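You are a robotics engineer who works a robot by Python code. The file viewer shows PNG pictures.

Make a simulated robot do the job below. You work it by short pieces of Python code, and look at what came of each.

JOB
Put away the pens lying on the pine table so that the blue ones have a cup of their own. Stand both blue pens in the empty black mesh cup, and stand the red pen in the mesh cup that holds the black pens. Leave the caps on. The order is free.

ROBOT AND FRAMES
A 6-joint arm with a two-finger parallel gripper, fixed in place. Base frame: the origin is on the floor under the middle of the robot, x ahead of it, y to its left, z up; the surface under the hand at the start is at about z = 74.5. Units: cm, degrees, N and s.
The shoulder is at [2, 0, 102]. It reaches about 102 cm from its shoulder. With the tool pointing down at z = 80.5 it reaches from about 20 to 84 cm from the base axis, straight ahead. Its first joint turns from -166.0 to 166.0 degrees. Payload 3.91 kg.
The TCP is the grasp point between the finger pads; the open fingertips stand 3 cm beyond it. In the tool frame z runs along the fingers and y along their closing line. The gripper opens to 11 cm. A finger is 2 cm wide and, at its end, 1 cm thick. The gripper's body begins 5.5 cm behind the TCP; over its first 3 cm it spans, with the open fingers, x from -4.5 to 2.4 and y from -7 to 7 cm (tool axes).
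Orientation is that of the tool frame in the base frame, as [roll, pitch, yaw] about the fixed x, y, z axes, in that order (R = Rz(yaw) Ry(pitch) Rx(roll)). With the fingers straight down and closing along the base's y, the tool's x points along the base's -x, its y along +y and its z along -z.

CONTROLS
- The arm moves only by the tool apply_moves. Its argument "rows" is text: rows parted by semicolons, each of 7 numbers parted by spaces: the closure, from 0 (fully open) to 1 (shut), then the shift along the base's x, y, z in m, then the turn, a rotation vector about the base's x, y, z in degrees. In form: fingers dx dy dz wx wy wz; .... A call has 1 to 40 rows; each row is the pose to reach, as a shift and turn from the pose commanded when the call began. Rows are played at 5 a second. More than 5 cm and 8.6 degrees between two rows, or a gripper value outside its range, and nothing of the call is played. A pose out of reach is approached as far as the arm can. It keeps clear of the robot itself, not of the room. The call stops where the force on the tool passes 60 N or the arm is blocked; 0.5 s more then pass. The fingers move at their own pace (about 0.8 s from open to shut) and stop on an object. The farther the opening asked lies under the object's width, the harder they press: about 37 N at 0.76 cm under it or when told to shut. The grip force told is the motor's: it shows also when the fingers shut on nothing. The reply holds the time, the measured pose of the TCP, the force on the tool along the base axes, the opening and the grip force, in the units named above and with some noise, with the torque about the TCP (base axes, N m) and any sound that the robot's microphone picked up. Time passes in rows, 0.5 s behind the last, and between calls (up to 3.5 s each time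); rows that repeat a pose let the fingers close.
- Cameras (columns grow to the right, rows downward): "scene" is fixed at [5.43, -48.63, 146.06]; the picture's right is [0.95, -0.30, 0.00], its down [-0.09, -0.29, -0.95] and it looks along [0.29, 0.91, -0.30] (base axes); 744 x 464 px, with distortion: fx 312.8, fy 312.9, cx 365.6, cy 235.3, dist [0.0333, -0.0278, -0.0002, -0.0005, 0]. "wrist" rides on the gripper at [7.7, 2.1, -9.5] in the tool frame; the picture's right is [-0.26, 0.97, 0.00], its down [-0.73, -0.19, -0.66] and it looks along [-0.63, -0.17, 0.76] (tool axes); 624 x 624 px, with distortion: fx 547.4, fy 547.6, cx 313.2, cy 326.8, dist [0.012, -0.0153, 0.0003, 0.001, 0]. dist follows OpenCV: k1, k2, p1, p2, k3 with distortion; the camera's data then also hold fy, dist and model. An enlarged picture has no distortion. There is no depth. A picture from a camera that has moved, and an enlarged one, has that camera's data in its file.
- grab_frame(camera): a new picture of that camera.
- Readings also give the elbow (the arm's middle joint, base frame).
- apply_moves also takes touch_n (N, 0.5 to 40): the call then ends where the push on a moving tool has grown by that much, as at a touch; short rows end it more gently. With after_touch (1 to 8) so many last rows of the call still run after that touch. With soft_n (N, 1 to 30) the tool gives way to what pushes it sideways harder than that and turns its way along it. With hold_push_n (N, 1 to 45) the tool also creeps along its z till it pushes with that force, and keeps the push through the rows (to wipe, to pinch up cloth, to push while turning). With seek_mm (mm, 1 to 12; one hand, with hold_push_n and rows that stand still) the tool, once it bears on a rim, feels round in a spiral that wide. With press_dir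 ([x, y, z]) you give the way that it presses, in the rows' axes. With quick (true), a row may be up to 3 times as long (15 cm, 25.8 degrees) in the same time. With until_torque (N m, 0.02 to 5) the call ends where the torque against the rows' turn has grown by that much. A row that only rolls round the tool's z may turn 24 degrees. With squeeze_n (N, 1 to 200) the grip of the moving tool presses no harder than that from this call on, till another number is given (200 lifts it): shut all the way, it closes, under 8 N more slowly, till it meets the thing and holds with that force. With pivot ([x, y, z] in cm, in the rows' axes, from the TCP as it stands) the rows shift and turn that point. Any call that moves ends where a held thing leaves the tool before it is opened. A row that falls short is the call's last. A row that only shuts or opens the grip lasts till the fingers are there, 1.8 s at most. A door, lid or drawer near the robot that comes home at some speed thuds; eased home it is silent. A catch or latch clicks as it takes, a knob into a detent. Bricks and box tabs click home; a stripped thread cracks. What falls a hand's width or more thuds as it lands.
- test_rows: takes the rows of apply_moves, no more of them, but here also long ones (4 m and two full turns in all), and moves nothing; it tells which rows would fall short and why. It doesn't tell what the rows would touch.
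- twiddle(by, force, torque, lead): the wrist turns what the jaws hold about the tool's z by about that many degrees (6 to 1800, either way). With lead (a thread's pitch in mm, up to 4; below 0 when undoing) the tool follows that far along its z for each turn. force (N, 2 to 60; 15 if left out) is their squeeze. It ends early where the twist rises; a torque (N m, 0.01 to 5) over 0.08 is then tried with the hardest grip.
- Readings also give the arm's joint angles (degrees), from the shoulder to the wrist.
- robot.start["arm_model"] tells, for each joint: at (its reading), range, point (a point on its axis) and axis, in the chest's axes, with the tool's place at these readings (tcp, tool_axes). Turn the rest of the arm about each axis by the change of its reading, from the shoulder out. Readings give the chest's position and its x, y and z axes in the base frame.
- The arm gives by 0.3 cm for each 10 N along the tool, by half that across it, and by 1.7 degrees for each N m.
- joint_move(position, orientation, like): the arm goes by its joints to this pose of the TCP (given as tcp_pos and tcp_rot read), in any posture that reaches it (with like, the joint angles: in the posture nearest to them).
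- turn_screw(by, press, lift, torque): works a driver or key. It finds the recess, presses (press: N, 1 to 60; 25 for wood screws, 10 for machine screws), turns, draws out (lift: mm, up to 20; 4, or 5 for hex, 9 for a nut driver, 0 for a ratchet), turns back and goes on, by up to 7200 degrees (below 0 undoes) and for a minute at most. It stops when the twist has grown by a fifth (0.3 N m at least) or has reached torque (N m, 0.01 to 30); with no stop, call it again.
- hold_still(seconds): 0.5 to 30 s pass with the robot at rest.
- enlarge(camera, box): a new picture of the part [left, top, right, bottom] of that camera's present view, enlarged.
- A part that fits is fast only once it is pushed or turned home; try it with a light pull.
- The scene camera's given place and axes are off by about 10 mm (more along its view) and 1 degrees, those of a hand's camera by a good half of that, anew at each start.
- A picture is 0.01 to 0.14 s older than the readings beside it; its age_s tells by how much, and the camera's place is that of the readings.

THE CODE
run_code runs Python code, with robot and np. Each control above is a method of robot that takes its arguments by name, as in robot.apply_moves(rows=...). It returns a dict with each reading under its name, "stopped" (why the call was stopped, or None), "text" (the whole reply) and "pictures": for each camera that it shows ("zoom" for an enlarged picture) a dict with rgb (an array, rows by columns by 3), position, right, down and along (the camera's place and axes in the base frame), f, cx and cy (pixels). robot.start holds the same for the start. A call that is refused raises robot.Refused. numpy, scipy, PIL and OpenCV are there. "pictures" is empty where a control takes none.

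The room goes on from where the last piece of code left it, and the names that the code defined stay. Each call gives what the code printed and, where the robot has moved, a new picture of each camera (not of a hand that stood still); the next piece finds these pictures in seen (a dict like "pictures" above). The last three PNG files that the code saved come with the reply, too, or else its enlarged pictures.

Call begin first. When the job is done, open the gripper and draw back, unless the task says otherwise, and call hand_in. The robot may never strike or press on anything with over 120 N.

Request:
begin()

```text
The code runs in /workdir/runs/start0.
t: 0.0
tcp_pos: [27.1, 36.03, 115.1]
tcp_rot: [-179.9, 0.0, -180.0]
contact_force: [-0.1, 0.4, 0.0]
torque: [-0.01, 0.03, -0.01]
width: 10.96
gripper_force: 0.0
joint angles: [-55.1, 10.4, 0.0, 87.2, 0.0, 82.3, 55.1]
elbow: [4.58, 3.58, 144.19]
chest position: [-0.02, 0.01, 102.03]
chest axes: [[1.0, 0.0, 0.0], [0.0, 1.0, 0.0], [0.0, 0.0, 1.0]]
at 0 s; pictures: scene, wrist
```

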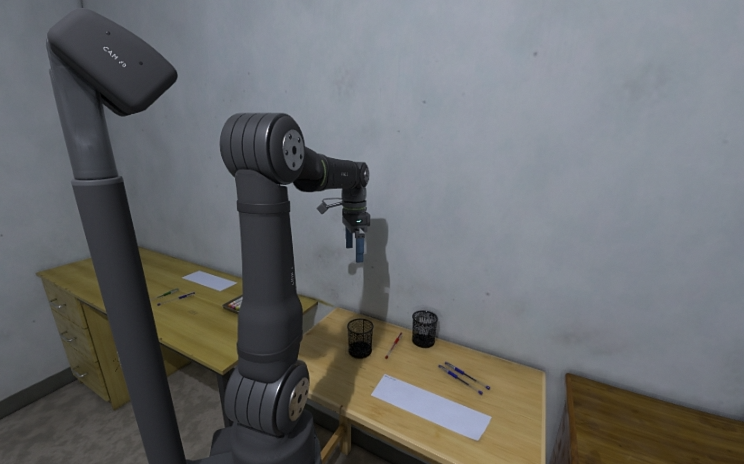

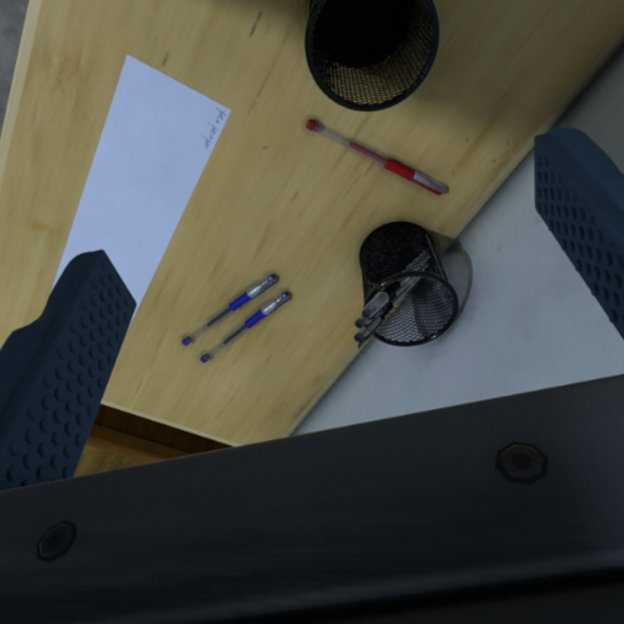

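```python
import numpy as np, cv2
from PIL import Image
s=robot.start
for k,v in s.items():
    if k!='pictures': print(k,v)
for c,p in s['pictures'].items():
    print(c,{k:v for k,v in p.items() if k!='rgb'})
r=robot.enlarge(camera='scene',box=[320,280,540,450])
Image.fromarray(r['pictures']['zoom']['rgb']).save('a.png')
print({k:v for k,v in r['pictures']['zoom'].items() if k!='rgb'})
r=robot.enlarge(camera='wrist',box=[160,80,480,400])
Image.fromarray(r['pictures']['zoom']['rgb']).save('b.png')
```

```text
stopped None
text t: 0.0
tcp_pos: [27.1, 36.03, 115.1]
tcp_rot: [-179.9, 0.0, -180.0]
contact_force: [-0.1, 0.4, 0.0]
torque: [-0.01, 0.03, -0.01]
width: 10.96
gripper_force: 0.0
joint angles: [-55.1, 10.4, 0.0, 87.2, 0.0, 82.3, 55.1]
elbow: [4.58, 3.58, 144.19]
chest position: [-0.02, 0.01, 102.03]
chest axes: [[1.0, 0.0, 0.0], [0.0, 1.0, 0.0], [0.0, 0.0, 1.0]]
t 0.0
tcp_pos [27.1, 36.03, 115.1]
tcp_rot [-179.9, 0.0, -180.0]
contact_force [-0.1, 0.4, 0.0]
torque [-0.01, 0.03, -0.01]
width 10.96
gripper_force 0.0
joint angles [-55.1, 10.4, 0.0, 87.2, 0.0, 82.3, 55.1]
elbow [4.58, 3.58, 144.19]
chest position [-0.02, 0.01, 102.03]
chest axes [[1.0, 0.0, 0.0], [0.0, 1.0, 0.0], [0.0, 0.0, 1.0]]
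arm_model {'at': [-55.15, 10.41, 0.0, 87.24, 0.01, 82.35, 55.12], 'range': [[-164.0, 164.0], [-84.0, 118.0], [0.0, 0.0], [2.0, 152.0], [-164.0, 164.0], [-115.0, 115.0], [-172.0, 172.0]], 'point': [[2.0, 0.0, -17.0], [2.0, 0.0, 0.0], [3.3, 1.87, 12.39], [4.65, 3.8, 41.85], [11.67, 13.89, 37.17], [27.07, 36.01, 33.55], [27.07, 36.01, 26.55]], 'axis': [[0.0, 0.0, -1.0], [-0.8206, 0.5714, 0.0], [0.0, 0.0, 0.0], [-0.8206, 0.5714, 0.0], [0.5663, 0.8133, -0.1331], [-0.8206, 0.5714, 0.0001], [0.0, 0.0001, -1.0]], 'slides': [False, False, False, False, False, False, False], 'tcp': [27.07, 36.01, 13.05], 'tool_axes': [[-1.0, -0.0005, 0.0], [-0.0005, 1.0, 0.0001], [0.0, 0.0001, -1.0]]}
scene {'position': array([  5.43, -48.63, 146.06]), 'right': array([ 0.9537, -0.3009,  0.    ]), 'down': array([-0.0904, -0.2866, -0.9538]), 'along': array([ 0.2869,  0.9096, -0.3006]), 'f': 312.8, 'cx': 365.6, 'cy': 235.3, 'fy': 312.9, 'dist': array([ 0.0333, -0.0278, -0.0002, -0.0005,  0.    ]), 'model': 'radial', 'age_s': 0.112}
wrist {'position': array([ 19.28,  37.98, 124.51]), 'right': array([ 2.566e-01,  9.665e-01, -4.000e-04]), 'down': array([ 0.7302, -0.1936,  0.6552]), 'along': array([ 0.6333, -0.1684, -0.7554]), 'f': 547.4, 'cx': 313.2, 'cy': 326.8, 'fy': 547.6, 'dist': array([ 0.012 , -0.0153,  0.0003,  0.001 ,  0.    ]), 'model': 'radial', 'age_s': 0.105}
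{'position': array([  5.43, -48.63, 146.06]), 'right': array([ 0.9537, -0.3009,  0.    ]), 'down': array([-0.0904, -0.2866, -0.9538]), 'along': array([ 0.2869,  0.9096, -0.3006]), 'f': 856.9, 'cx': 197.0, 'cy': -121.6, 'age_s': 0.112}
at 0 s; pictures: a.png, b.png
```

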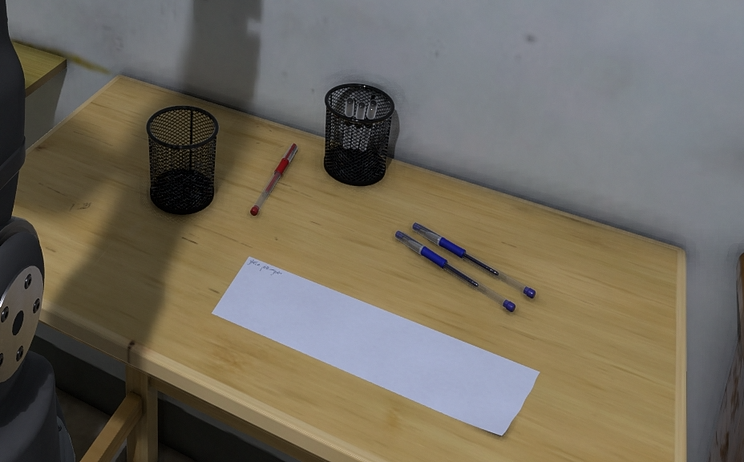

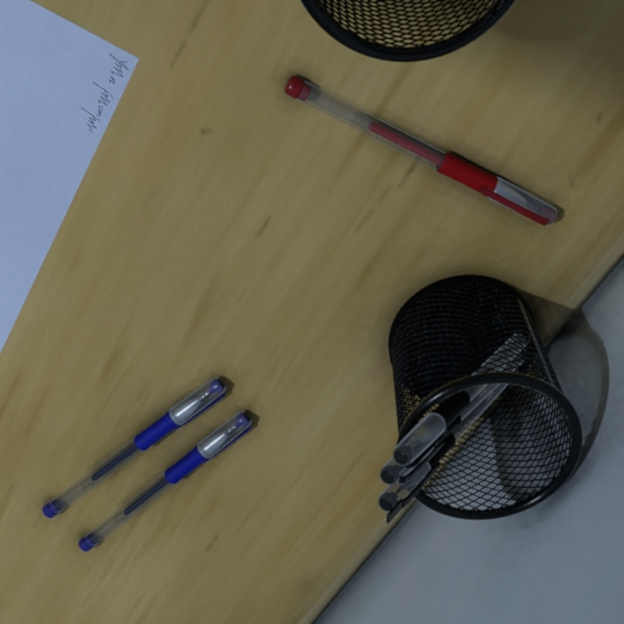

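```python
from scipy.spatial.transform import Rotation as Rot
def ray(p,u,v):
    K=np.array([[p['f'],0,p['cx']],[0,p.get('fy',p['f']),p['cy']],[0,0,1]])
    d=np.array(p.get('dist',np.zeros(5)),float)
    x,y=cv2.undistortPoints(np.array([[[u,v]]],float),K,d)[0,0]
    w=np.array(p['right'])*x+np.array(p['down'])*y+np.array(p['along'])
    return np.array(p['position'],float),w/np.linalg.norm(w)
def onz(p,u,v,z=74.5):
    o,w=ray(p,u,v); return o+w*(z-o[2])/w[2]
def proj(p,P):
    P=np.atleast_2d(P).astype(float)-np.array(p['position'])
    R=np.array([p['right'],p['down'],p['along']])
    c=P@R.T
    K=np.array([[p['f'],0,p['cx']],[0,p.get('fy',p['f']),p['cy']],[0,0,1]])
    d=np.array(p.get('dist',np.zeros(5)),float)
    return cv2.projectPoints(c,np.zeros(3),np.zeros(3),K,d)[0][:,0]
def tri(*obs):
    A=np.zeros((3,3));b=np.zeros(3)
    rs=[ray(*o) for o in obs]
    for o,w in rs:
        M=np.eye(3)-np.outer(w,w);A+=M;b+=M@o
    X=np.linalg.solve(A,b)
    return X,[round(float(np.linalg.norm(np.cross(X-o,w))),2) for o,w in rs]
np.set_printoptions(precision=2,suppress=True)
W0=s['pictures']['wrist'];S0=s['pictures']['scene']
for n,(u,v) in dict(red_end=(311,125),red_cap=(446,190),b1_end=(185,342),b1_cap=(276,277),b2_end=(203,359),b2_cap=(290,295)).items():
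    print(n,onz(W0,u,v,75))
def z2s(u,v): return 320+u*220/744, 280+v*220/744
Z={'position':S0['position'],'right':S0['right'],'down':S0['down'],'along':S0['along'],'f':856.9,'cx':197.0,'cy':-121.6}
for n,(u,v) in dict(red_end=(254,212),red_cap=(295,146),b1_end=(512,307),b1_cap=(397,234),b2_end=(533,295),b2_cap=(415,226),cupE=(182,193),cupB=(356,166),tc1=(120,75),tc2=(685,250)).items():
    print(n,onz(Z,u,v,75))
for z in (83,84,85,86):
    print(z,onz(Z,182,125,z),onz(Z,359,103,z),onz(W0,372,44,z),onz(W0,413,308,z))
```

```text
red_end [37.33 32.96 75.  ]
red_cap [46.93 44.12 75.  ]
b1_end [59.14 11.1  75.  ]
b1_cap [52.66 24.83 75.  ]
b2_end [62.42 12.12 75.  ]
b2_cap [55.47 25.62 75.  ]
red_end [38.76 33.65 75.  ]
red_cap [49.09 44.66 75.  ]
b1_end [59.55 11.28 75.  ]
b1_cap [53.59 24.88 75.  ]
b2_end [62.79 12.01 75.  ]
b2_cap [56.37 25.46 75.  ]
cupE [31.31 39.78 75.  ]
cupB [55.06 38.1  75.  ]
tc1 [30.12 70.51 75.  ]
tc2 [84.11 12.45 75.  ]
83 [32.21 42.64 83.  ] [56.22 40.43 83.  ] [30.08 39.3  83.  ] [54.23 38.74 83.  ]
84 [31.78 41.2  84.  ] [55.42 39.02 84.  ] [29.82 39.27 84.  ] [53.39 38.72 84.  ]
85 [31.36 39.75 85.  ] [54.61 37.6  85.  ] [29.56 39.24 85.  ] [52.54 38.71 85.  ]
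86 [30.93 38.3  86.  ] [53.81 36.19 86.  ] [29.3 39.2 86. ] [51.7  38.69 86.  ]
at 0 s; pictures: none, as the robot has not moved
```

```python
def RR(rpy): return Rot.from_euler('xyz',rpy,degrees=True)
class St: pass
st=St(); st.p=np.array(s['tcp_pos'],float); st.R=RR(s['tcp_rot']); st.g=0.0; st.last=s
def mkrows(p,R,g,step=3.0,astep=6.0,p0=None,R0=None,hold=0):
    p0=st.p if p0 is None else p0; R0=st.R if R0 is None else R0
    dp=np.array(p,float)-p0; rv=(R*R0.inv()).as_rotvec(degrees=True)
    n=int(max(1,np.ceil(np.linalg.norm(dp)/step),np.ceil(np.linalg.norm(rv)/astep)))
    return [(g,p0+dp*i/n,Rot.from_rotvec(rv*i/n,degrees=True)*R0) for i in range(1,n+1)]+[(g,np.array(p,float),R)]*hold
def fmt(L):
    return '; '.join('%.4f %.5f %.5f %.5f %.3f %.3f %.3f'%(g,*((p-st.p)/100),*((R*st.R.inv()).as_rotvec(degrees=True))) for g,p,R in L)
def show(r):
    print('t',r['t'],'pos',r['tcp_pos'],'rot',r['tcp_rot'],'F',r['contact_force'],'w',r['width'],'gf',r['gripper_force'],'J',r['joint angles'],'STOP' if r['stopped'] else '',r['stopped'] or '')
    for l in r['text'].split('\n'):
        if not any(l.startswith(k) for k in ('t:','tcp_','contact_force','torque','width','gripper_force','joint angles','elbow','chest')): print('   >',l)
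def play(L,**kw):
    for i in range(0,len(L),40):
        ch=L[i:i+40]
        r=robot.apply_moves(rows=fmt(ch),**kw); st.last=r
        st.g,st.p,st.R=ch[-1]
        err=np.linalg.norm(np.array(r['tcp_pos'])-st.p)
        if r['stopped'] or err>1.0:
            st.p=np.array(r['tcp_pos'],float); st.R=RR(r['tcp_rot']); print('short by',err); break
    show(r); return r
def go(p=None,R=None,g=None,step=3.0,astep=6.0,hold=0,**kw):
    return play(mkrows(st.p if p is None else p,st.R if R is None else R,st.g if g is None else g,step,astep,hold=hold),**kw)
def test(p,R):
    r=robot.test_rows(rows=fmt(mkrows(p,R,st.g,8,12))); print(r['text'])
def tool(xdir,tilt=0):
    # tool x (camera side) toward azimuth xdir; tilt>0: body leans toward the camera side
    a=np.radians(xdir);t=np.radians(tilt);h=np.array([np.cos(a),np.sin(a),0]);up=np.array([0,0,1.])
    z=-np.cos(t)*up-np.sin(t)*h; x=np.cos(t)*h-np.sin(t)*up
    return Rot.from_matrix(np.column_stack([x,np.cross(z,x),z]))
print(tool(180).as_euler('xyz',degrees=True))
r=robot.enlarge(camera='scene',box=[290,160,420,280])
Image.fromarray(r['pictures']['zoom']['rgb']).save('a.png')
r=robot.enlarge(camera='scene',box=[395,295,455,355])
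Image.fromarray(r['pictures']['zoom']['rgb']).save('b.png')
```

```text
[180.   0. 180.]
at 0 s; pictures: a.png, b.png
```

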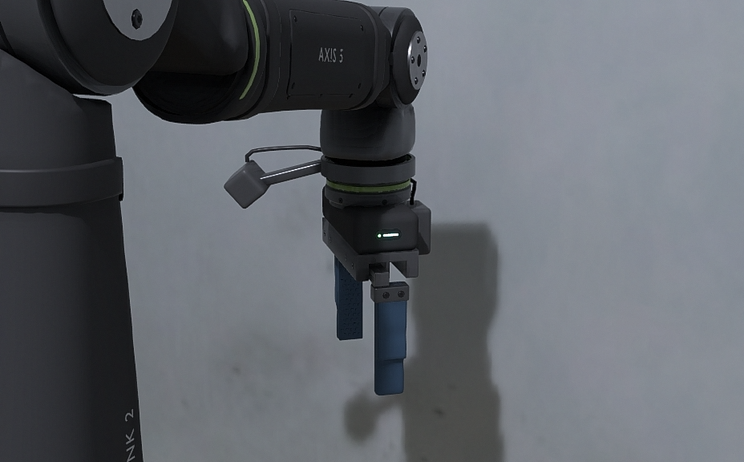

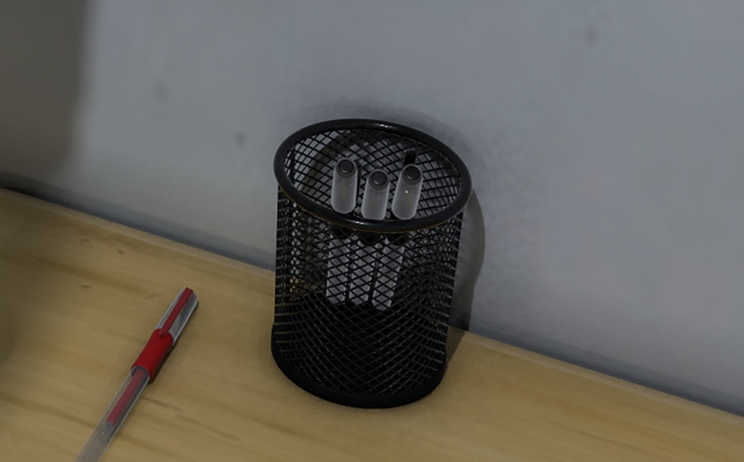

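```python
views=[]
def snap(name=None):
    r=robot.grab_frame(camera='wrist'); p=r['pictures']['wrist']; p=dict(p); p['tcp']=np.array(r.get('tcp_pos',st.p),float); p['R']=RR(r['tcp_rot']) if 'tcp_rot' in r else st.R
    views.append(p)
    if name: Image.fromarray(p['rgb']).save(name)
    print('view',len(views)-1,p['position'],p['along']); return p
W0=dict(W0);W0['tcp']=np.array(s['tcp_pos']);W0['R']=RR(s['tcp_rot']);views.append(W0)
go([42,30,100],tool(200,-15),hold=2); snap('v1.png')
go([50,14,98],tool(250,-15),hold=2); snap('v2.png')
go([36,30,100],tool(250,-20),hold=2); snap('v3.png')
```

```text
t 2.2 pos [41.9, 29.97, 99.81] rot [179.7, -14.9, -159.8] F [-1.1, 0.3, -0.1] w 10.96 gf 0.0 J [-35.2, 32.3, 0.0, 82.4, 4.2, 79.7, 13.8]  
   > mean force: [0.7, -0.31, 0.05]
   > joints allow a turn about the tool's z of: [150.0, -180.0]
view 1 [ 36.44  30.09 111.04] [ 0.45 -0.01 -0.89]
t 4.5 pos [50.06, 13.99, 97.98] rot [-179.9, -14.9, -110.1] F [-0.6, 0.7, -0.5] w 10.96 gf 0.0 J [-20.8, 31.6, 0.0, 86.7, -11.8, 71.9, -44.4]  
   > mean force: [0.18, -0.21, -0.8]
   > joints allow a turn about the tool's z of: [210.0, -120.0]
view 2 [ 46.32   9.82 109.18] [ 0.3   0.33 -0.89]
t 6.8 pos [35.98, 30.01, 99.94] rot [179.9, -20.0, -109.8] F [-1.2, 0.1, -0.6] w 10.96 gf 0.0 J [-45.1, 28.5, 0.0, 88.9, -8.2, 80.8, -22.4]  
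   > mean force: [-0.36, -0.02, -0.04]
   > joints allow a turn about the tool's z of: [190.0, -150.0]
view 3 [ 32.54  26.72 111.54] [ 0.27  0.26 -0.92]
at 7 s; pictures: scene, wrist, v1.png, v2.png, v3.png
```

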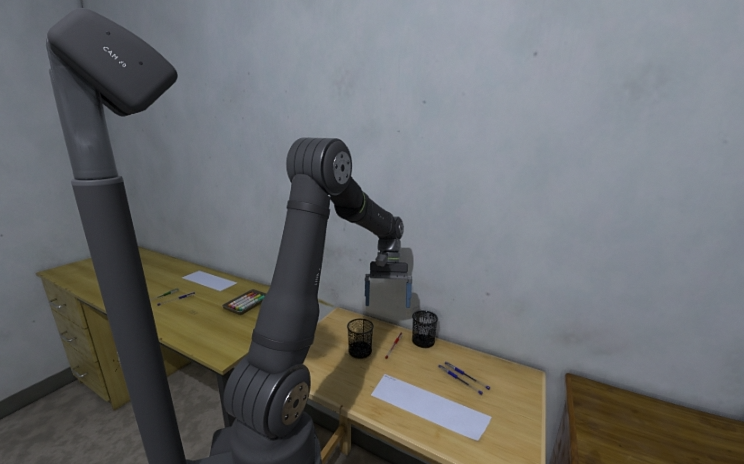

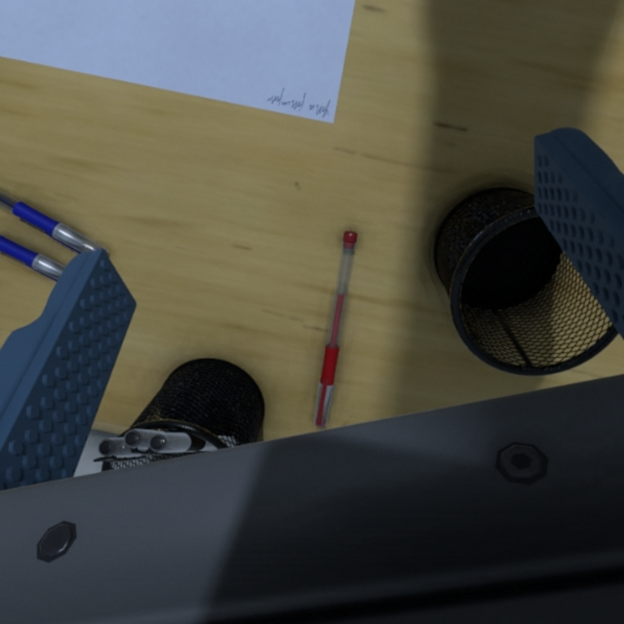

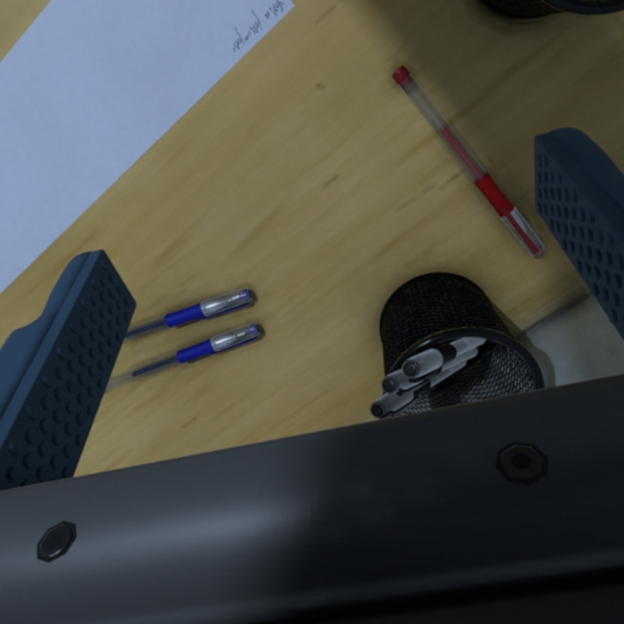

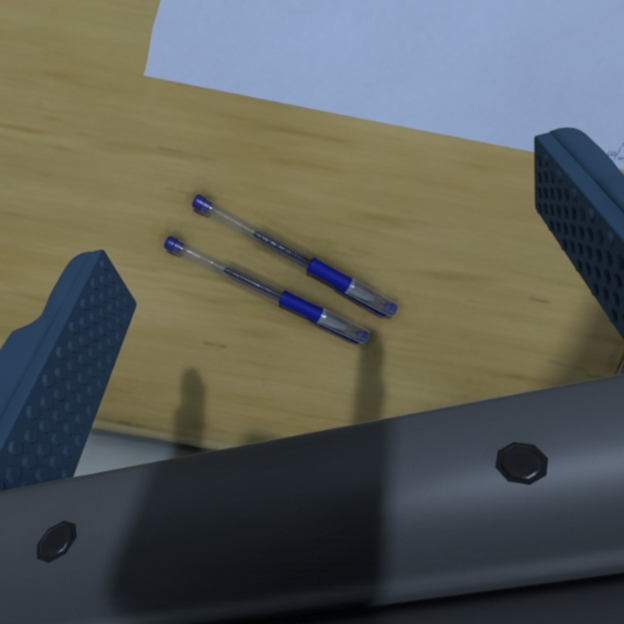

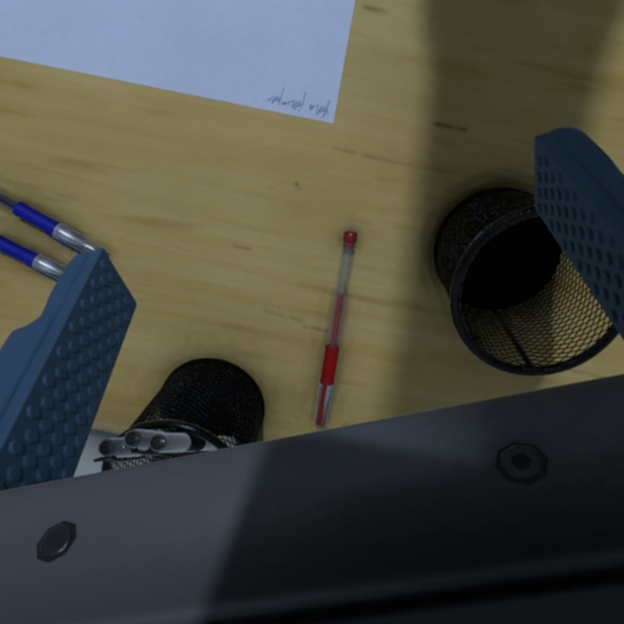

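```python
go([46,24,102],tool(160,-10),hold=3); snap('v1.png')
go([50,22,104],tool(295,-15),hold=3); snap('v2.png')
go([46,38,103],tool(215,-22),hold=3); snap('v3.png')
```

```text
t 10.7 pos [46.02, 23.89, 101.94] rot [179.8, -9.8, 160.2] F [-0.9, 0.7, 0.7] w 10.96 gf 0.2 J [-25.6, 27.7, 0.0, 85.5, 7.4, 73.9, 42.9]  
   > mean force: [-0.08, 0.01, -0.11]
   > joints allow a turn about the tool's z of: [130.0, -210.0]
view 4 [ 40.96  27.87 112.74] [ 0.41 -0.33 -0.85]
t 16.0 pos [49.97, 21.86, 104.06] rot [179.6, -14.9, -64.8] F [-0.3, 0.5, -0.2] w 10.96 gf 0.1 J [-30.3, 27.4, 0.0, 83.1, -15.6, 71.7, -79.6]  
   > mean force: [0.0, -0.14, 0.15]
   > joints allow a turn about the tool's z of: [250.0, -90.0]
view 5 [ 50.18  16.57 115.02] [-0.03  0.45 -0.89]
short by 1.6001249951175702
t 20.3 pos [45.04, 36.72, 102.98] rot [179.8, -22.0, -144.0] F [0.3, -0.6, -0.2] w 10.96 gf 0.0 J [-39.8, 42.6, 0.0, 62.0, 1.7, 97.3, 3.9] STOP stopped in row 16: the arm was blocked (hand on something outside); the commanded pose is now the measured one
   > mean force: [-0.63, 0.03, 0.1]
   > joints allow a turn about the tool's z of: [160.0, -170.0]
   > the wrist leant on something, up to 67 N
   > hardest press of base, trunk or arm so far: 67 N
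   > stops so far: 1
   > stopped in row 16: the arm was blocked (hand on something outside); the commanded pose is now the measured one
view 6 [ 40.84  36.19 114.63] [ 0.35  0.04 -0.94]
at 20 s; hardest press of base, trunk or arm so far: 67 N; pictures: scene, wrist, v1.png, v2.png, v3.png
```

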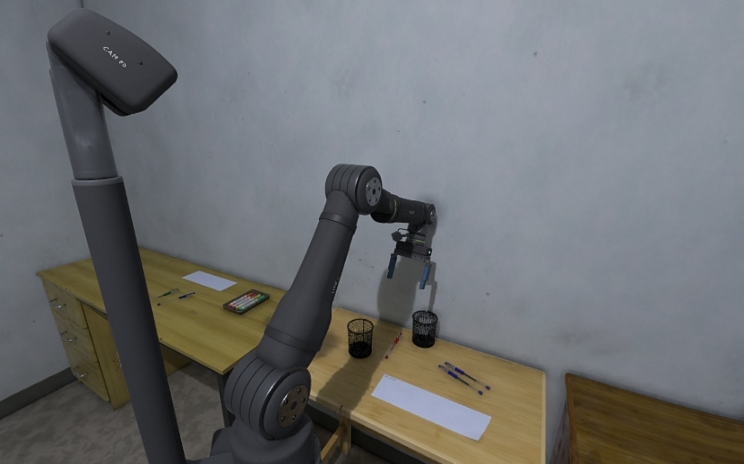

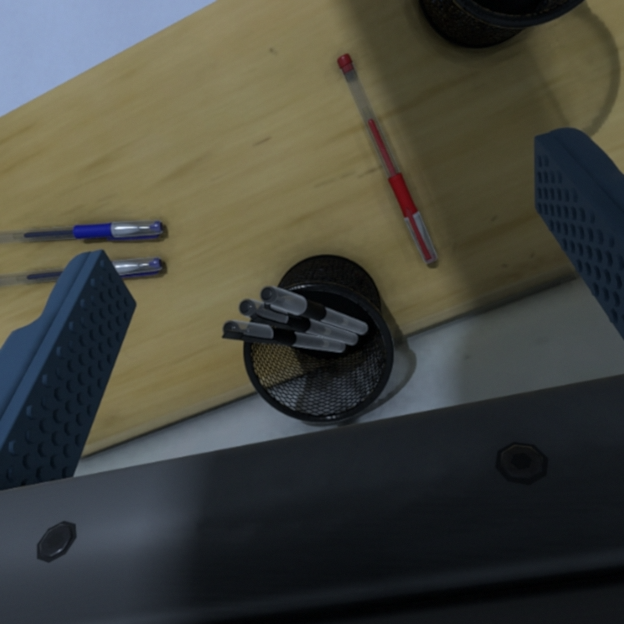

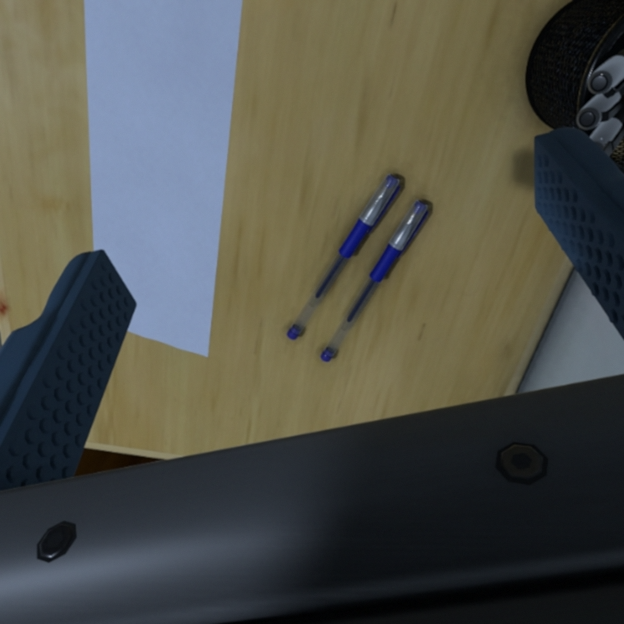

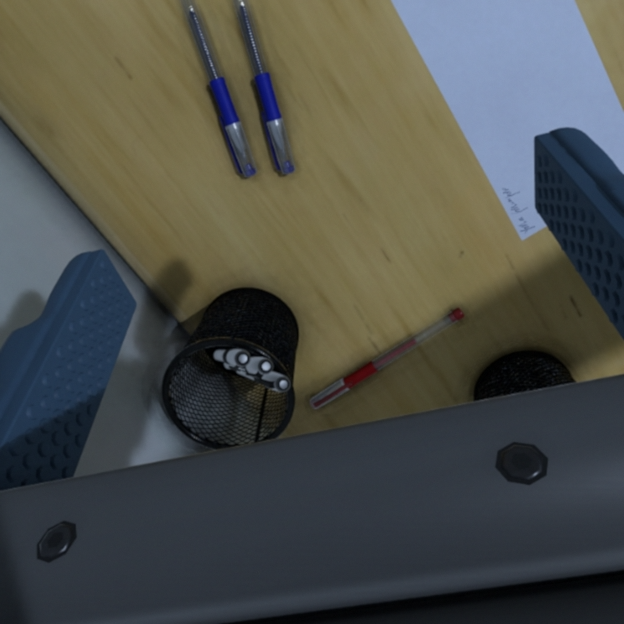

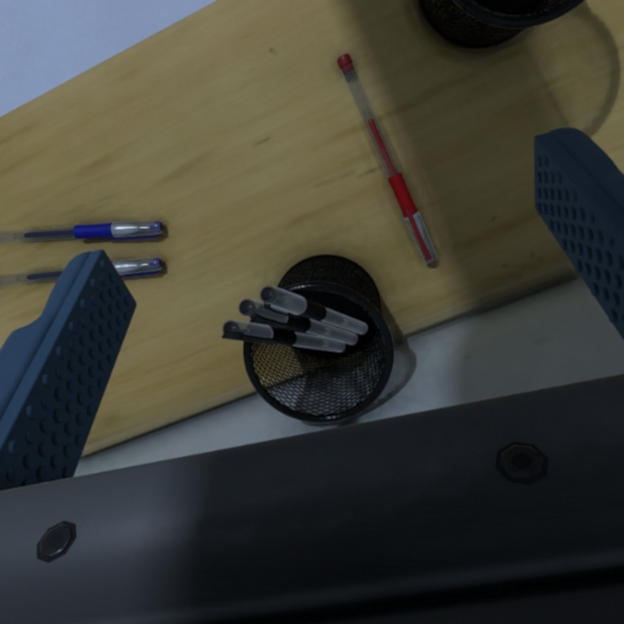

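```python
NW=np.array([0.732,0.681,0]); DW=70.0
def toolpts():
    P=[]
    for x in (-4.5,2.4):
        for y in (-7,7):
            for z in (-5.5,-8.5): P.append((x,y,z,0))
    for x in (-5.5,3.5):
        for y in (-5,5): P.append((x,y,-12,0))
    P+= [(0,0,-20.5,7.0),(0,0,-15,5),(8.4,2.3,-10.4,2.6)]
    return np.array(P,float)
TP=toolpts()
def wallgap(p,R):
    Q=R.apply(TP[:,:3])+p
    return float(np.min(DW-Q@NW-TP[:,3]))
print('gap at contact',wallgap(st.p,st.R))
go(st.p+np.array([-5,-5,1.]),tool(216,-10),step=1.5,astep=3,hold=1)
print('gap now',wallgap(st.p,st.R))
_play=play
def play(L,mingap=0.5,**kw):
    g=min(wallgap(p,R) for _,p,R in L)
    if g<mingap: raise RuntimeError('wall gap %.1f'%g)
    return _play(L,**kw)
# colour blob features
def blobs(p):
    im=p['rgb'].astype(float); out=[]
    R_,G_,B_=im[...,0],im[...,1],im[...,2]
    for nm,m in (('r',(R_>2.2*G_)&(R_>50)&(R_>2*B_)),('b',(B_>1.9*G_)&(B_>50)&(B_>1.9*R_))):
        n,l,stt,c=cv2.connectedComponentsWithStats(m.astype(np.uint8))
        for i in range(1,n):
            if stt[i,4]>25: out.append((nm,c[i].round(1),stt[i,4],onz(p,*c[i],75).round(2)))
    return out
for i,p in enumerate(views):
    print(i)
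    for b in blobs(p): print('  ',*b)
```

```text
gap at contact -2.5886204592180917
t 21.9 pos [40.03, 31.59, 103.82] rot [180.0, -9.8, -144.2] F [-0.2, -0.5, 0.5] w 10.96 gf 0.1 J [-39.5, 27.0, 0.0, 83.2, 0.7, 79.5, 3.5]  
   > joints allow a turn about the tool's z of: [160.0, -170.0]
   > hardest press of base, trunk or arm so far: 67 N
   > stops so far: 1
gap now 8.556374141134206
0
   r [311.2 124.3] 52 [37.28 32.99 75.  ]
   r [399.7 169.4] 299 [43.63 40.06 75.  ]
   r [429.7 188.8] 41 [46.4  42.59 75.  ]
   b [238.9 301.7] 176 [54.89 19.66 75.  ]
   b [253.9 319. ] 157 [57.81 20.48 75.  ]
1
   r [400.4  74.8] 140 [37.22 33.15 75.  ]
   r [499.3 202.1] 859 [43.98 40.73 75.  ]
   b [183.6 315.6] 508 [54.8  20.01 75.  ]
   b [194.5 351.5] 466 [57.75 20.83 75.  ]
2
   b [199.2 202.8] 111 [59.05 11.45 75.  ]
   b [170.8 243.7] 105 [62.4  12.49 75.  ]
   b [329.  274.8] 702 [54.83 20.02 75.  ]
   b [300.5 306.1] 639 [57.74 20.86 75.  ]
   b [368.6 307.2] 56 [53.87 23.45 75.  ]
3
   r [349.7 237.6] 96 [37.67 33.07 75.  ]
   r [327.6 372.6] 569 [44.53 40.74 75.  ]
   b [ 34.1 217.2] 644 [55.35 19.88 75.  ]
   b [ 16.6 250.9] 516 [58.2 20.9 75. ]
4
   b [393.4 194.6] 27 [53.17 24.33 75.  ]
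   b [353.8 238.9] 531 [54.44 20.27 75.  ]
   b [384.2 263.3] 507 [57.34 21.12 75.  ]
   b [292.5 333.2] 73 [58.61 11.72 75.  ]
   b [325.7 355.6] 64 [61.92 12.77 75.  ]
5
   r [457.6 314.2] 60 [37.89 33.09 75.  ]
   r [359.8 375.4] 319 [44.16 40.36 75.  ]
   b [267.   97.2] 720 [55.22 20.23 75.  ]
   b [223.5 101.6] 712 [58.12 21.07 75.  ]
   b [267.9 134.9] 28 [54.79 22.63 75.  ]
   b [232.2 151.6] 54 [57.14 24.24 75.  ]
   b [275.1 158.8] 42 [54.05 24.13 75.  ]
6
   r [344.3  61.3] 112 [37.5  33.01 75.  ]
   r [377.5 136.7] 130 [40.94 36.93 75.  ]
   r [405.6 203. ] 733 [44.22 40.54 75.  ]
   b [ 97.9 231.7] 571 [54.95 20.24 75.  ]
   b [146.3 273.2] 27 [56.58 24.59 75.  ]
at 22 s; hardest press of base, trunk or arm so far: 67 N; pictures: scene, wrist
```

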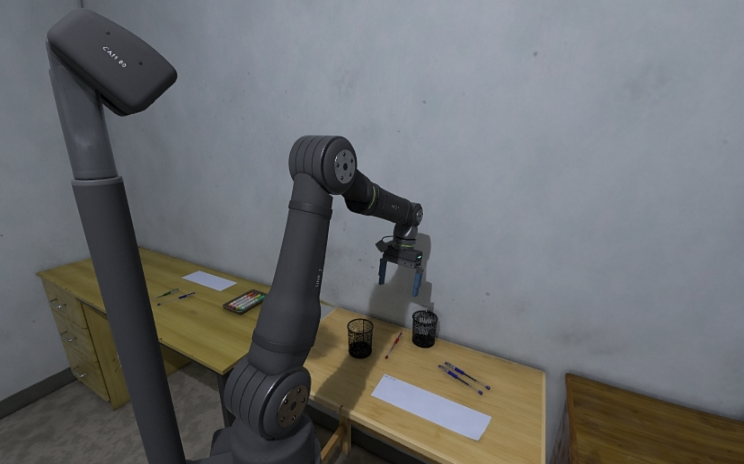

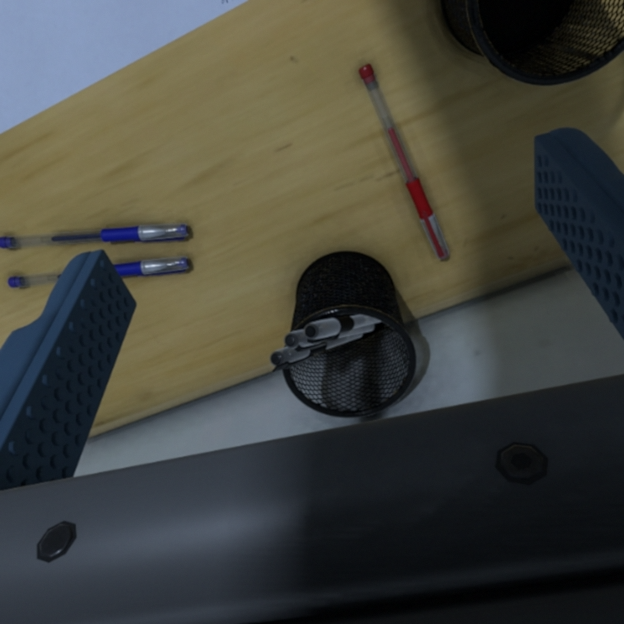

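```python
snap()
for b in blobs(views[7]): print(*b)
obs={
'rt':{0:(311.2,124.3),1:(400.4,74.8),3:(349.7,237.6),5:(457.6,314.2),6:(344.3,61.3)},
'b1g':{0:(238.9,301.7),1:(183.6,315.6),2:(329,274.8),3:(34.1,217.2),4:(353.8,238.9),5:(267,97.2),6:(94,231.7)},
'b2g':{0:(253.9,319),1:(194.5,351.5),2:(300.5,306.1),3:(16.6,250.9),4:(384.2,263.3),5:(223.5,101.6)},
'b1t':{0:(185.5,341.5),2:(201,204),4:(294,332)},
'b2t':{0:(204,358.5),2:(172.5,245),4:(327.5,354)},
'knot':{0:(265,147.5),1:(320,86),3:(297,186),5:(461,254),6:(273,50),7:(292,59)},
'pc':{0:(231,110),1:(296,5),3:(333,123),5:(522,240)},
'pc2':{2:(144,75),4:(208,356)},
'k1':{0:(361,321),1:(411,369),3:(158,442),4:(599,82),5:(284,384),6:(268,294),7:(311,331)},
'k3':{0:(355,338),1:(377,410),3:(107,448),5:(243,359),6:(230,328),7:(277,358)},
}
del obs['k1'][0]; del obs['k3'][0]
from scipy.optimize import least_squares
def camtool(p):
    Rm=p['R'].as_matrix(); return Rm.T@(p['position']-p['tcp']), Rm.T@np.array([p['right'],p['down'],p['along']]).T
for p in views: print(camtool(p)[0])
c0=np.mean([camtool(p)[0] for p in views],0); A0=Rot.from_matrix(np.mean([camtool(p)[1] for p in views],0)).as_matrix()
def corr(p,x):
    q=dict(p); A=np.array([p['right'],p['down'],p['along']]).T
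    q['position']=np.array(p['position'])+A@x[:3]; A2=A@Rot.from_rotvec(x[3:6],degrees=True).as_matrix()
    q['right'],q['down'],q['along']=A2.T; return q
names=list(obs)
X0=np.array([tri(*[(views[i],*uv) for i,uv in obs[n].items()])[0] for n in names])
def res(x):
    X=x[6:].reshape(-1,3); out=[]
    cs=[corr(p,x) for p in views]
    for n,P in zip(names,X):
        for i,uv in obs[n].items(): out+=list(proj(cs[i],P)[0]-uv)
    return np.r_[out,x[:3]/0.5,x[3:6]/0.6]
sol=least_squares(res,np.r_[np.zeros(6),X0.ravel()],loss='soft_l1')
CX=sol.x[:6];print(CX, np.std(res(np.r_[np.zeros(6),X0.ravel()])),np.std(sol.fun))
for n,P,P0 in zip(names,sol.x[6:].reshape(-1,3),X0): print(n,P,P0)
for x in (np.zeros(6),CX):
    p=corr(views[7],x)
    print(proj(p,views[7]['R'].apply([[1,5.48,3],[-1,5.48,3],[1,-5.48,3],[-1,-5.48,3]])+views[7]['tcp']))
```

```text
view 7 [ 33.84  29.78 114.6 ] [ 0.5   0.15 -0.85]
r [366.2  71.9] 119 [37.47 33.08 75.  ]
r [421.8 205.8] 618 [44.24 40.6  75.  ]
b [119.7 234.1] 477 [55.06 19.92 75.  ]
b [  4.2 242. ] 83 [59.26 11.38 75.  ]
b [128.1 268.8] 306 [57.8  21.12 75.  ]
b [ 13.7 281.4] 78 [62.62 12.41 75.  ]
[ 7.82  1.93 -9.41]
[ 7.87  1.99 -9.32]
[ 7.9   2.03 -9.46]
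[ 7.96  2.13 -9.39]
[ 7.83  1.91 -9.52]
[ 7.68  2.13 -9.35]
[ 7.8   2.07 -9.4 ]
[ 7.91  2.07 -9.39]
[-0.36  0.62  0.42  0.63  0.75  0.9 ] 2.601541077498326 0.683726231857344
rt [37.62 33.48 74.88] [37.52 33.1  74.66]
b1g [54.81 20.34 75.05] [54.85 20.03 75.21]
b2g [57.69 21.16 75.03] [57.72 20.89 75.21]
b1t [58.95 11.92 74.78] [58.77 11.61 75.19]
b2t [62.3  12.94 74.68] [62.11 12.65 75.12]
knot [38.68 28.75 74.5 ] [38.63 28.31 74.27]
pc [34.56 26.87 74.47] [34.53 26.43 74.05]
pc2 [57.05  4.2  74.14] [57.19  3.69 73.84]
k1 [50.3  34.76 87.57] [50.11 34.72 87.44]
k3 [52.84 33.51 87.62] [52.84 33.45 87.43]
[[524.46 167.47]
 [525.47 236.89]
 [111.33 266.05]
 [144.61 319.72]]
[[534.78 139.78]
 [535.26 213.38]
 [109.84 250.06]
 [144.35 306.8 ]]
at 22 s; hardest press of base, trunk or arm so far: 67 N; pictures: none, as the robot has not moved
```

```python
V=[corr(p,CX) for p in views]
rimB={0:[(459,305),(413,272),(413,345),(440,335),(385,338)],6:[(394,355),(245,355),(320,423),(365,406),(270,402),(335,287)],7:[(416,360),(350,417),(286,378),(345,305),(305,405),(395,402)],5:[(163,390),(294,395),(215,337),(183,430),(270,441)]}
rimE={0:[(305,42),(439,35),(372,111),(330,97),(415,92)],3:[(450,295),(530,375),(470,345),(485,232),(590,358)],7:[(545,85),(490,60),(467,10),(600,70)]}
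def fitrim(o,x0):
    def f(x):
        return [np.linalg.norm(onz(V[i],u,v,x[2])[:2]-x[:2])-x[3] for i in o for u,v in o[i]]
    r=least_squares(f,x0,loss='soft_l1',f_scale=0.1); print(r.x,np.std(r.fun)); return r.x
cB=fitrim(rimB,[54,38,84.5,4]); cE=fitrim(rimE,[30,39,84.5,4])
def circ(c,z=None,r=None):
    t=np.linspace(0,2*np.pi,40); r=c[3] if r is None else r
    return np.c_[c[0]+r*np.cos(t),c[1]+r*np.sin(t),np.full(40,c[2] if z is None else z)]
ims=[]
for i in (0,3,5,6):
    im=V[i]['rgb'].copy()
    for c in (cB,cE):
        for P in (circ(c),circ(c,74.5,3.6)):
            for u,v in proj(V[i],P):
                if abs(u)<2000 and abs(v)<2000: cv2.circle(im,(int(round(u)),int(round(v))),1,(0,255,0),-1)
    ims.append(im)
Image.fromarray(np.vstack([np.hstack(ims[:2]),np.hstack(ims[2:])])).save('a.png')
def rect(p,x0,x1,y0,y1,z=75,ppc=30):
    xs=np.arange(x0,x1,1/ppc); ys=np.arange(y1,y0,-1/ppc)
    X,Y=np.meshgrid(xs,ys); uv=proj(p,np.c_[X.ravel(),Y.ravel(),np.full(X.size,z)]).reshape(*X.shape,2).astype(np.float32)
    im=cv2.remap(p['rgb'],uv[...,0],uv[...,1],cv2.INTER_CUBIC)
    for x in range(int(np.ceil(x0)),int(x1)+1):
        if x%2==0: cv2.putText(im,str(x),(int((x-x0)*ppc),12),0,0.4,(255,255,255))
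        for y in range(int(np.ceil(y0)),int(y1)+1):
            cv2.circle(im,(int((x-x0)*ppc),int((y1-y)*ppc)),1,(0,255,0),-1)
    for y in range(int(np.ceil(y0)),int(y1)+1):
        if y%2==0: cv2.putText(im,str(y),(0,int((y1-y)*ppc)),0,0.4,(255,255,255))
    return im
Image.fromarray(np.hstack([rect(V[2],50,66,9,28,ppc=36),rect(V[4],50,66,9,28,ppc=36)])).save('b.png')
Image.fromarray(np.hstack([rect(V[1],35,51,30,48,ppc=36),rect(V[6],35,51,30,48,ppc=36)])).save('c.png')
```

```text
[53.83 38.74 84.17  4.48] 0.1400926358534811
[30.1  39.63 84.37  4.49] 0.062260215835838656
at 22 s; hardest press of base, trunk or arm so far: 67 N; pictures: a.png, b.png, c.png
```

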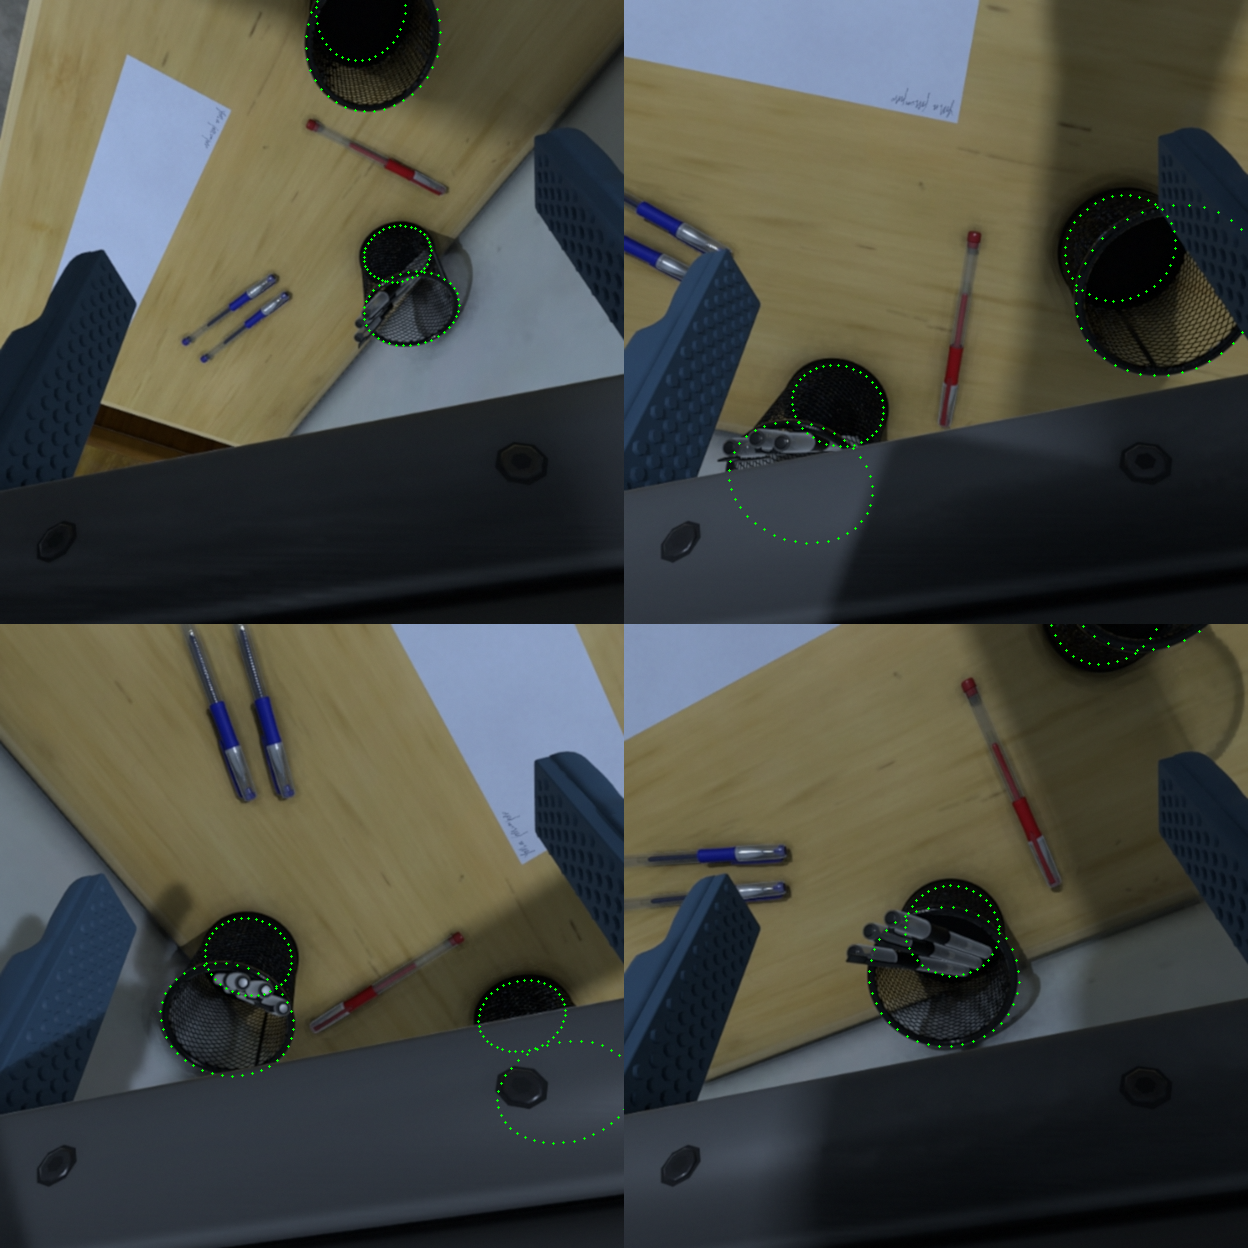

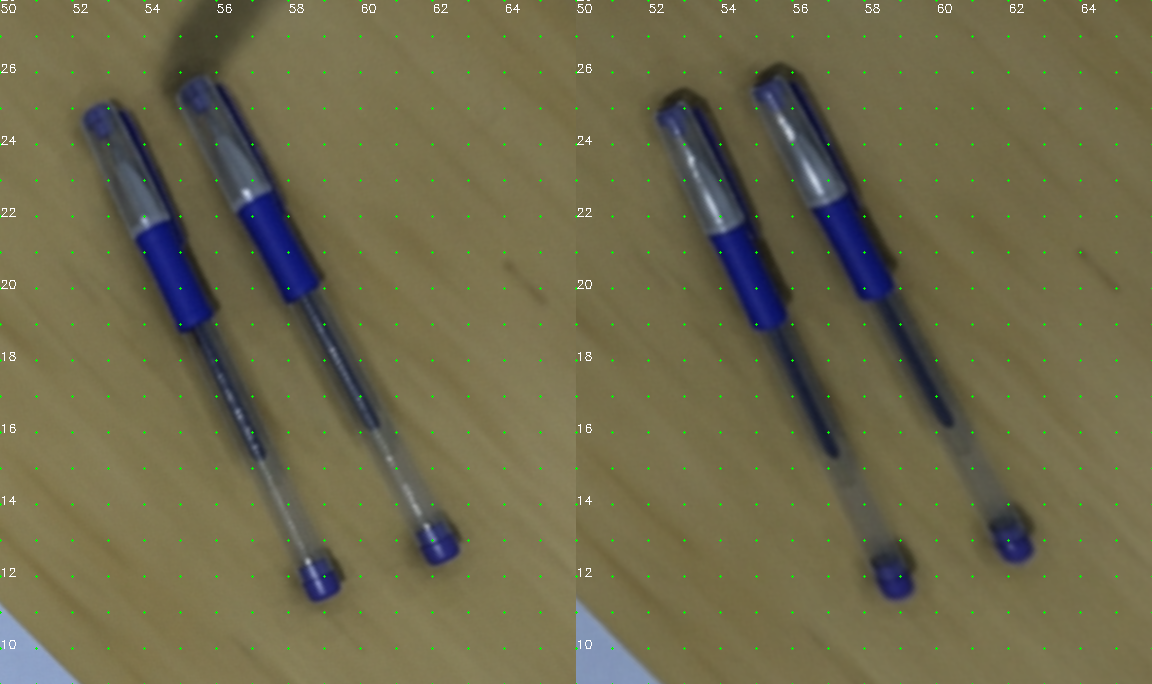

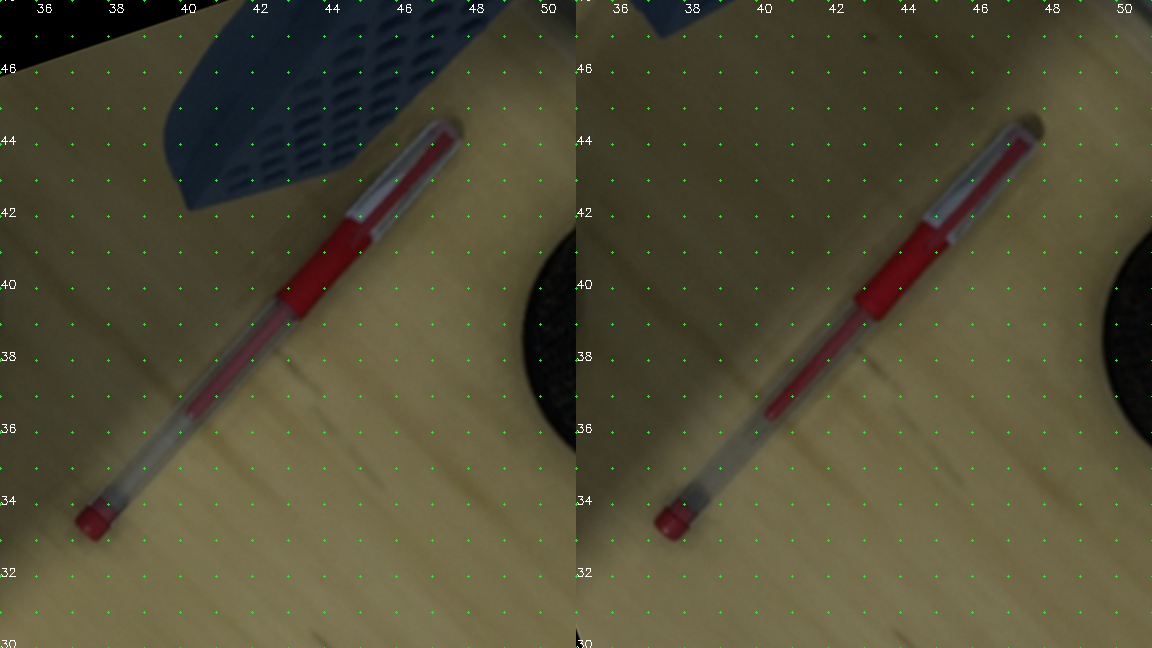

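```python
def gw(w): return 1-w/11.0
def zoom_on(P,half=12,cam='scene'):
    p=robot.grab_frame(camera=cam)['pictures'][cam]
    if cam=='wrist': p=corr(p,CX)
    u,v=proj(p,P)[0]; d=np.linalg.norm(np.array(P)-p['position']); h=half*p['f']/d
    H,Wd=p['rgb'].shape[:2]
    box=[int(max(0,u-h*Wd/H)),int(max(0,v-h)),int(min(Wd,u+h*Wd/H)),int(min(H,v+h))]
    z=dict(robot.enlarge(camera=cam,box=box)['pictures']['zoom'])
    return corr(z,CX) if cam=='wrist' else z
def drawbox(z,p,R):
    im=z['rgb'].copy()
    for zz in (-5.5,-8.5):
        Q=proj(z,R.apply([[-4.5,-7,zz],[2.4,-7,zz],[2.4,7,zz],[-4.5,7,zz]])+p)
        cv2.polylines(im,[Q.round().astype(np.int32)],True,(0,255,0),1)
    for q in proj(z,R.apply([[0,0,0],[0,0,3],[7.7,2.1,-9.5],[0,0,-20.5]])+p): cv2.circle(im,tuple(q.round().astype(int)),3,(255,0,0),-1)
    return im
go([38,10,115],tool(241,0),g=gw(2.4),hold=3)
z1=zoom_on(st.p+[0,0,7],13); i1=drawbox(z1,st.p,st.R)
go([38,10,115],tool(151,0),hold=3)
z2=zoom_on(st.p+[0,0,7],13); i2=drawbox(z2,st.p,st.R)
Image.fromarray(i1).save('a.png');Image.fromarray(i2).save('b.png')
```

```text
t 24.4 pos [37.98, 10.01, 115.12] rot [-179.9, 0.0, -119.0] F [0.5, 0.0, 0.2] w 2.39 gf 0.1 J [-15.4, 1.6, 0.0, 96.4, 0.0, 81.9, -45.6]  
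   > mean force: [-0.42, -0.38, 0.55]
   > joints allow a turn about the tool's z of: [210.0, -120.0]
   > hardest press of base, trunk or arm so far: 67 N
   > stops so far: 1
t 28.3 pos [37.93, 10.04, 115.14] rot [-179.9, 0.0, 150.7] F [-0.5, -0.5, -0.4] w 2.39 gf 0.1 J [-15.5, 1.6, 0.0, 96.4, -0.2, 82.2, 44.8]  
   > mean force: [-0.09, 0.18, 0.13]
   > joints allow a turn about the tool's z of: [120.0, -210.0]
   > hardest press of base, trunk or arm so far: 67 N
   > stops so far: 1
at 28 s; hardest press of base, trunk or arm so far: 67 N; pictures: scene, wrist, a.png, b.png
```

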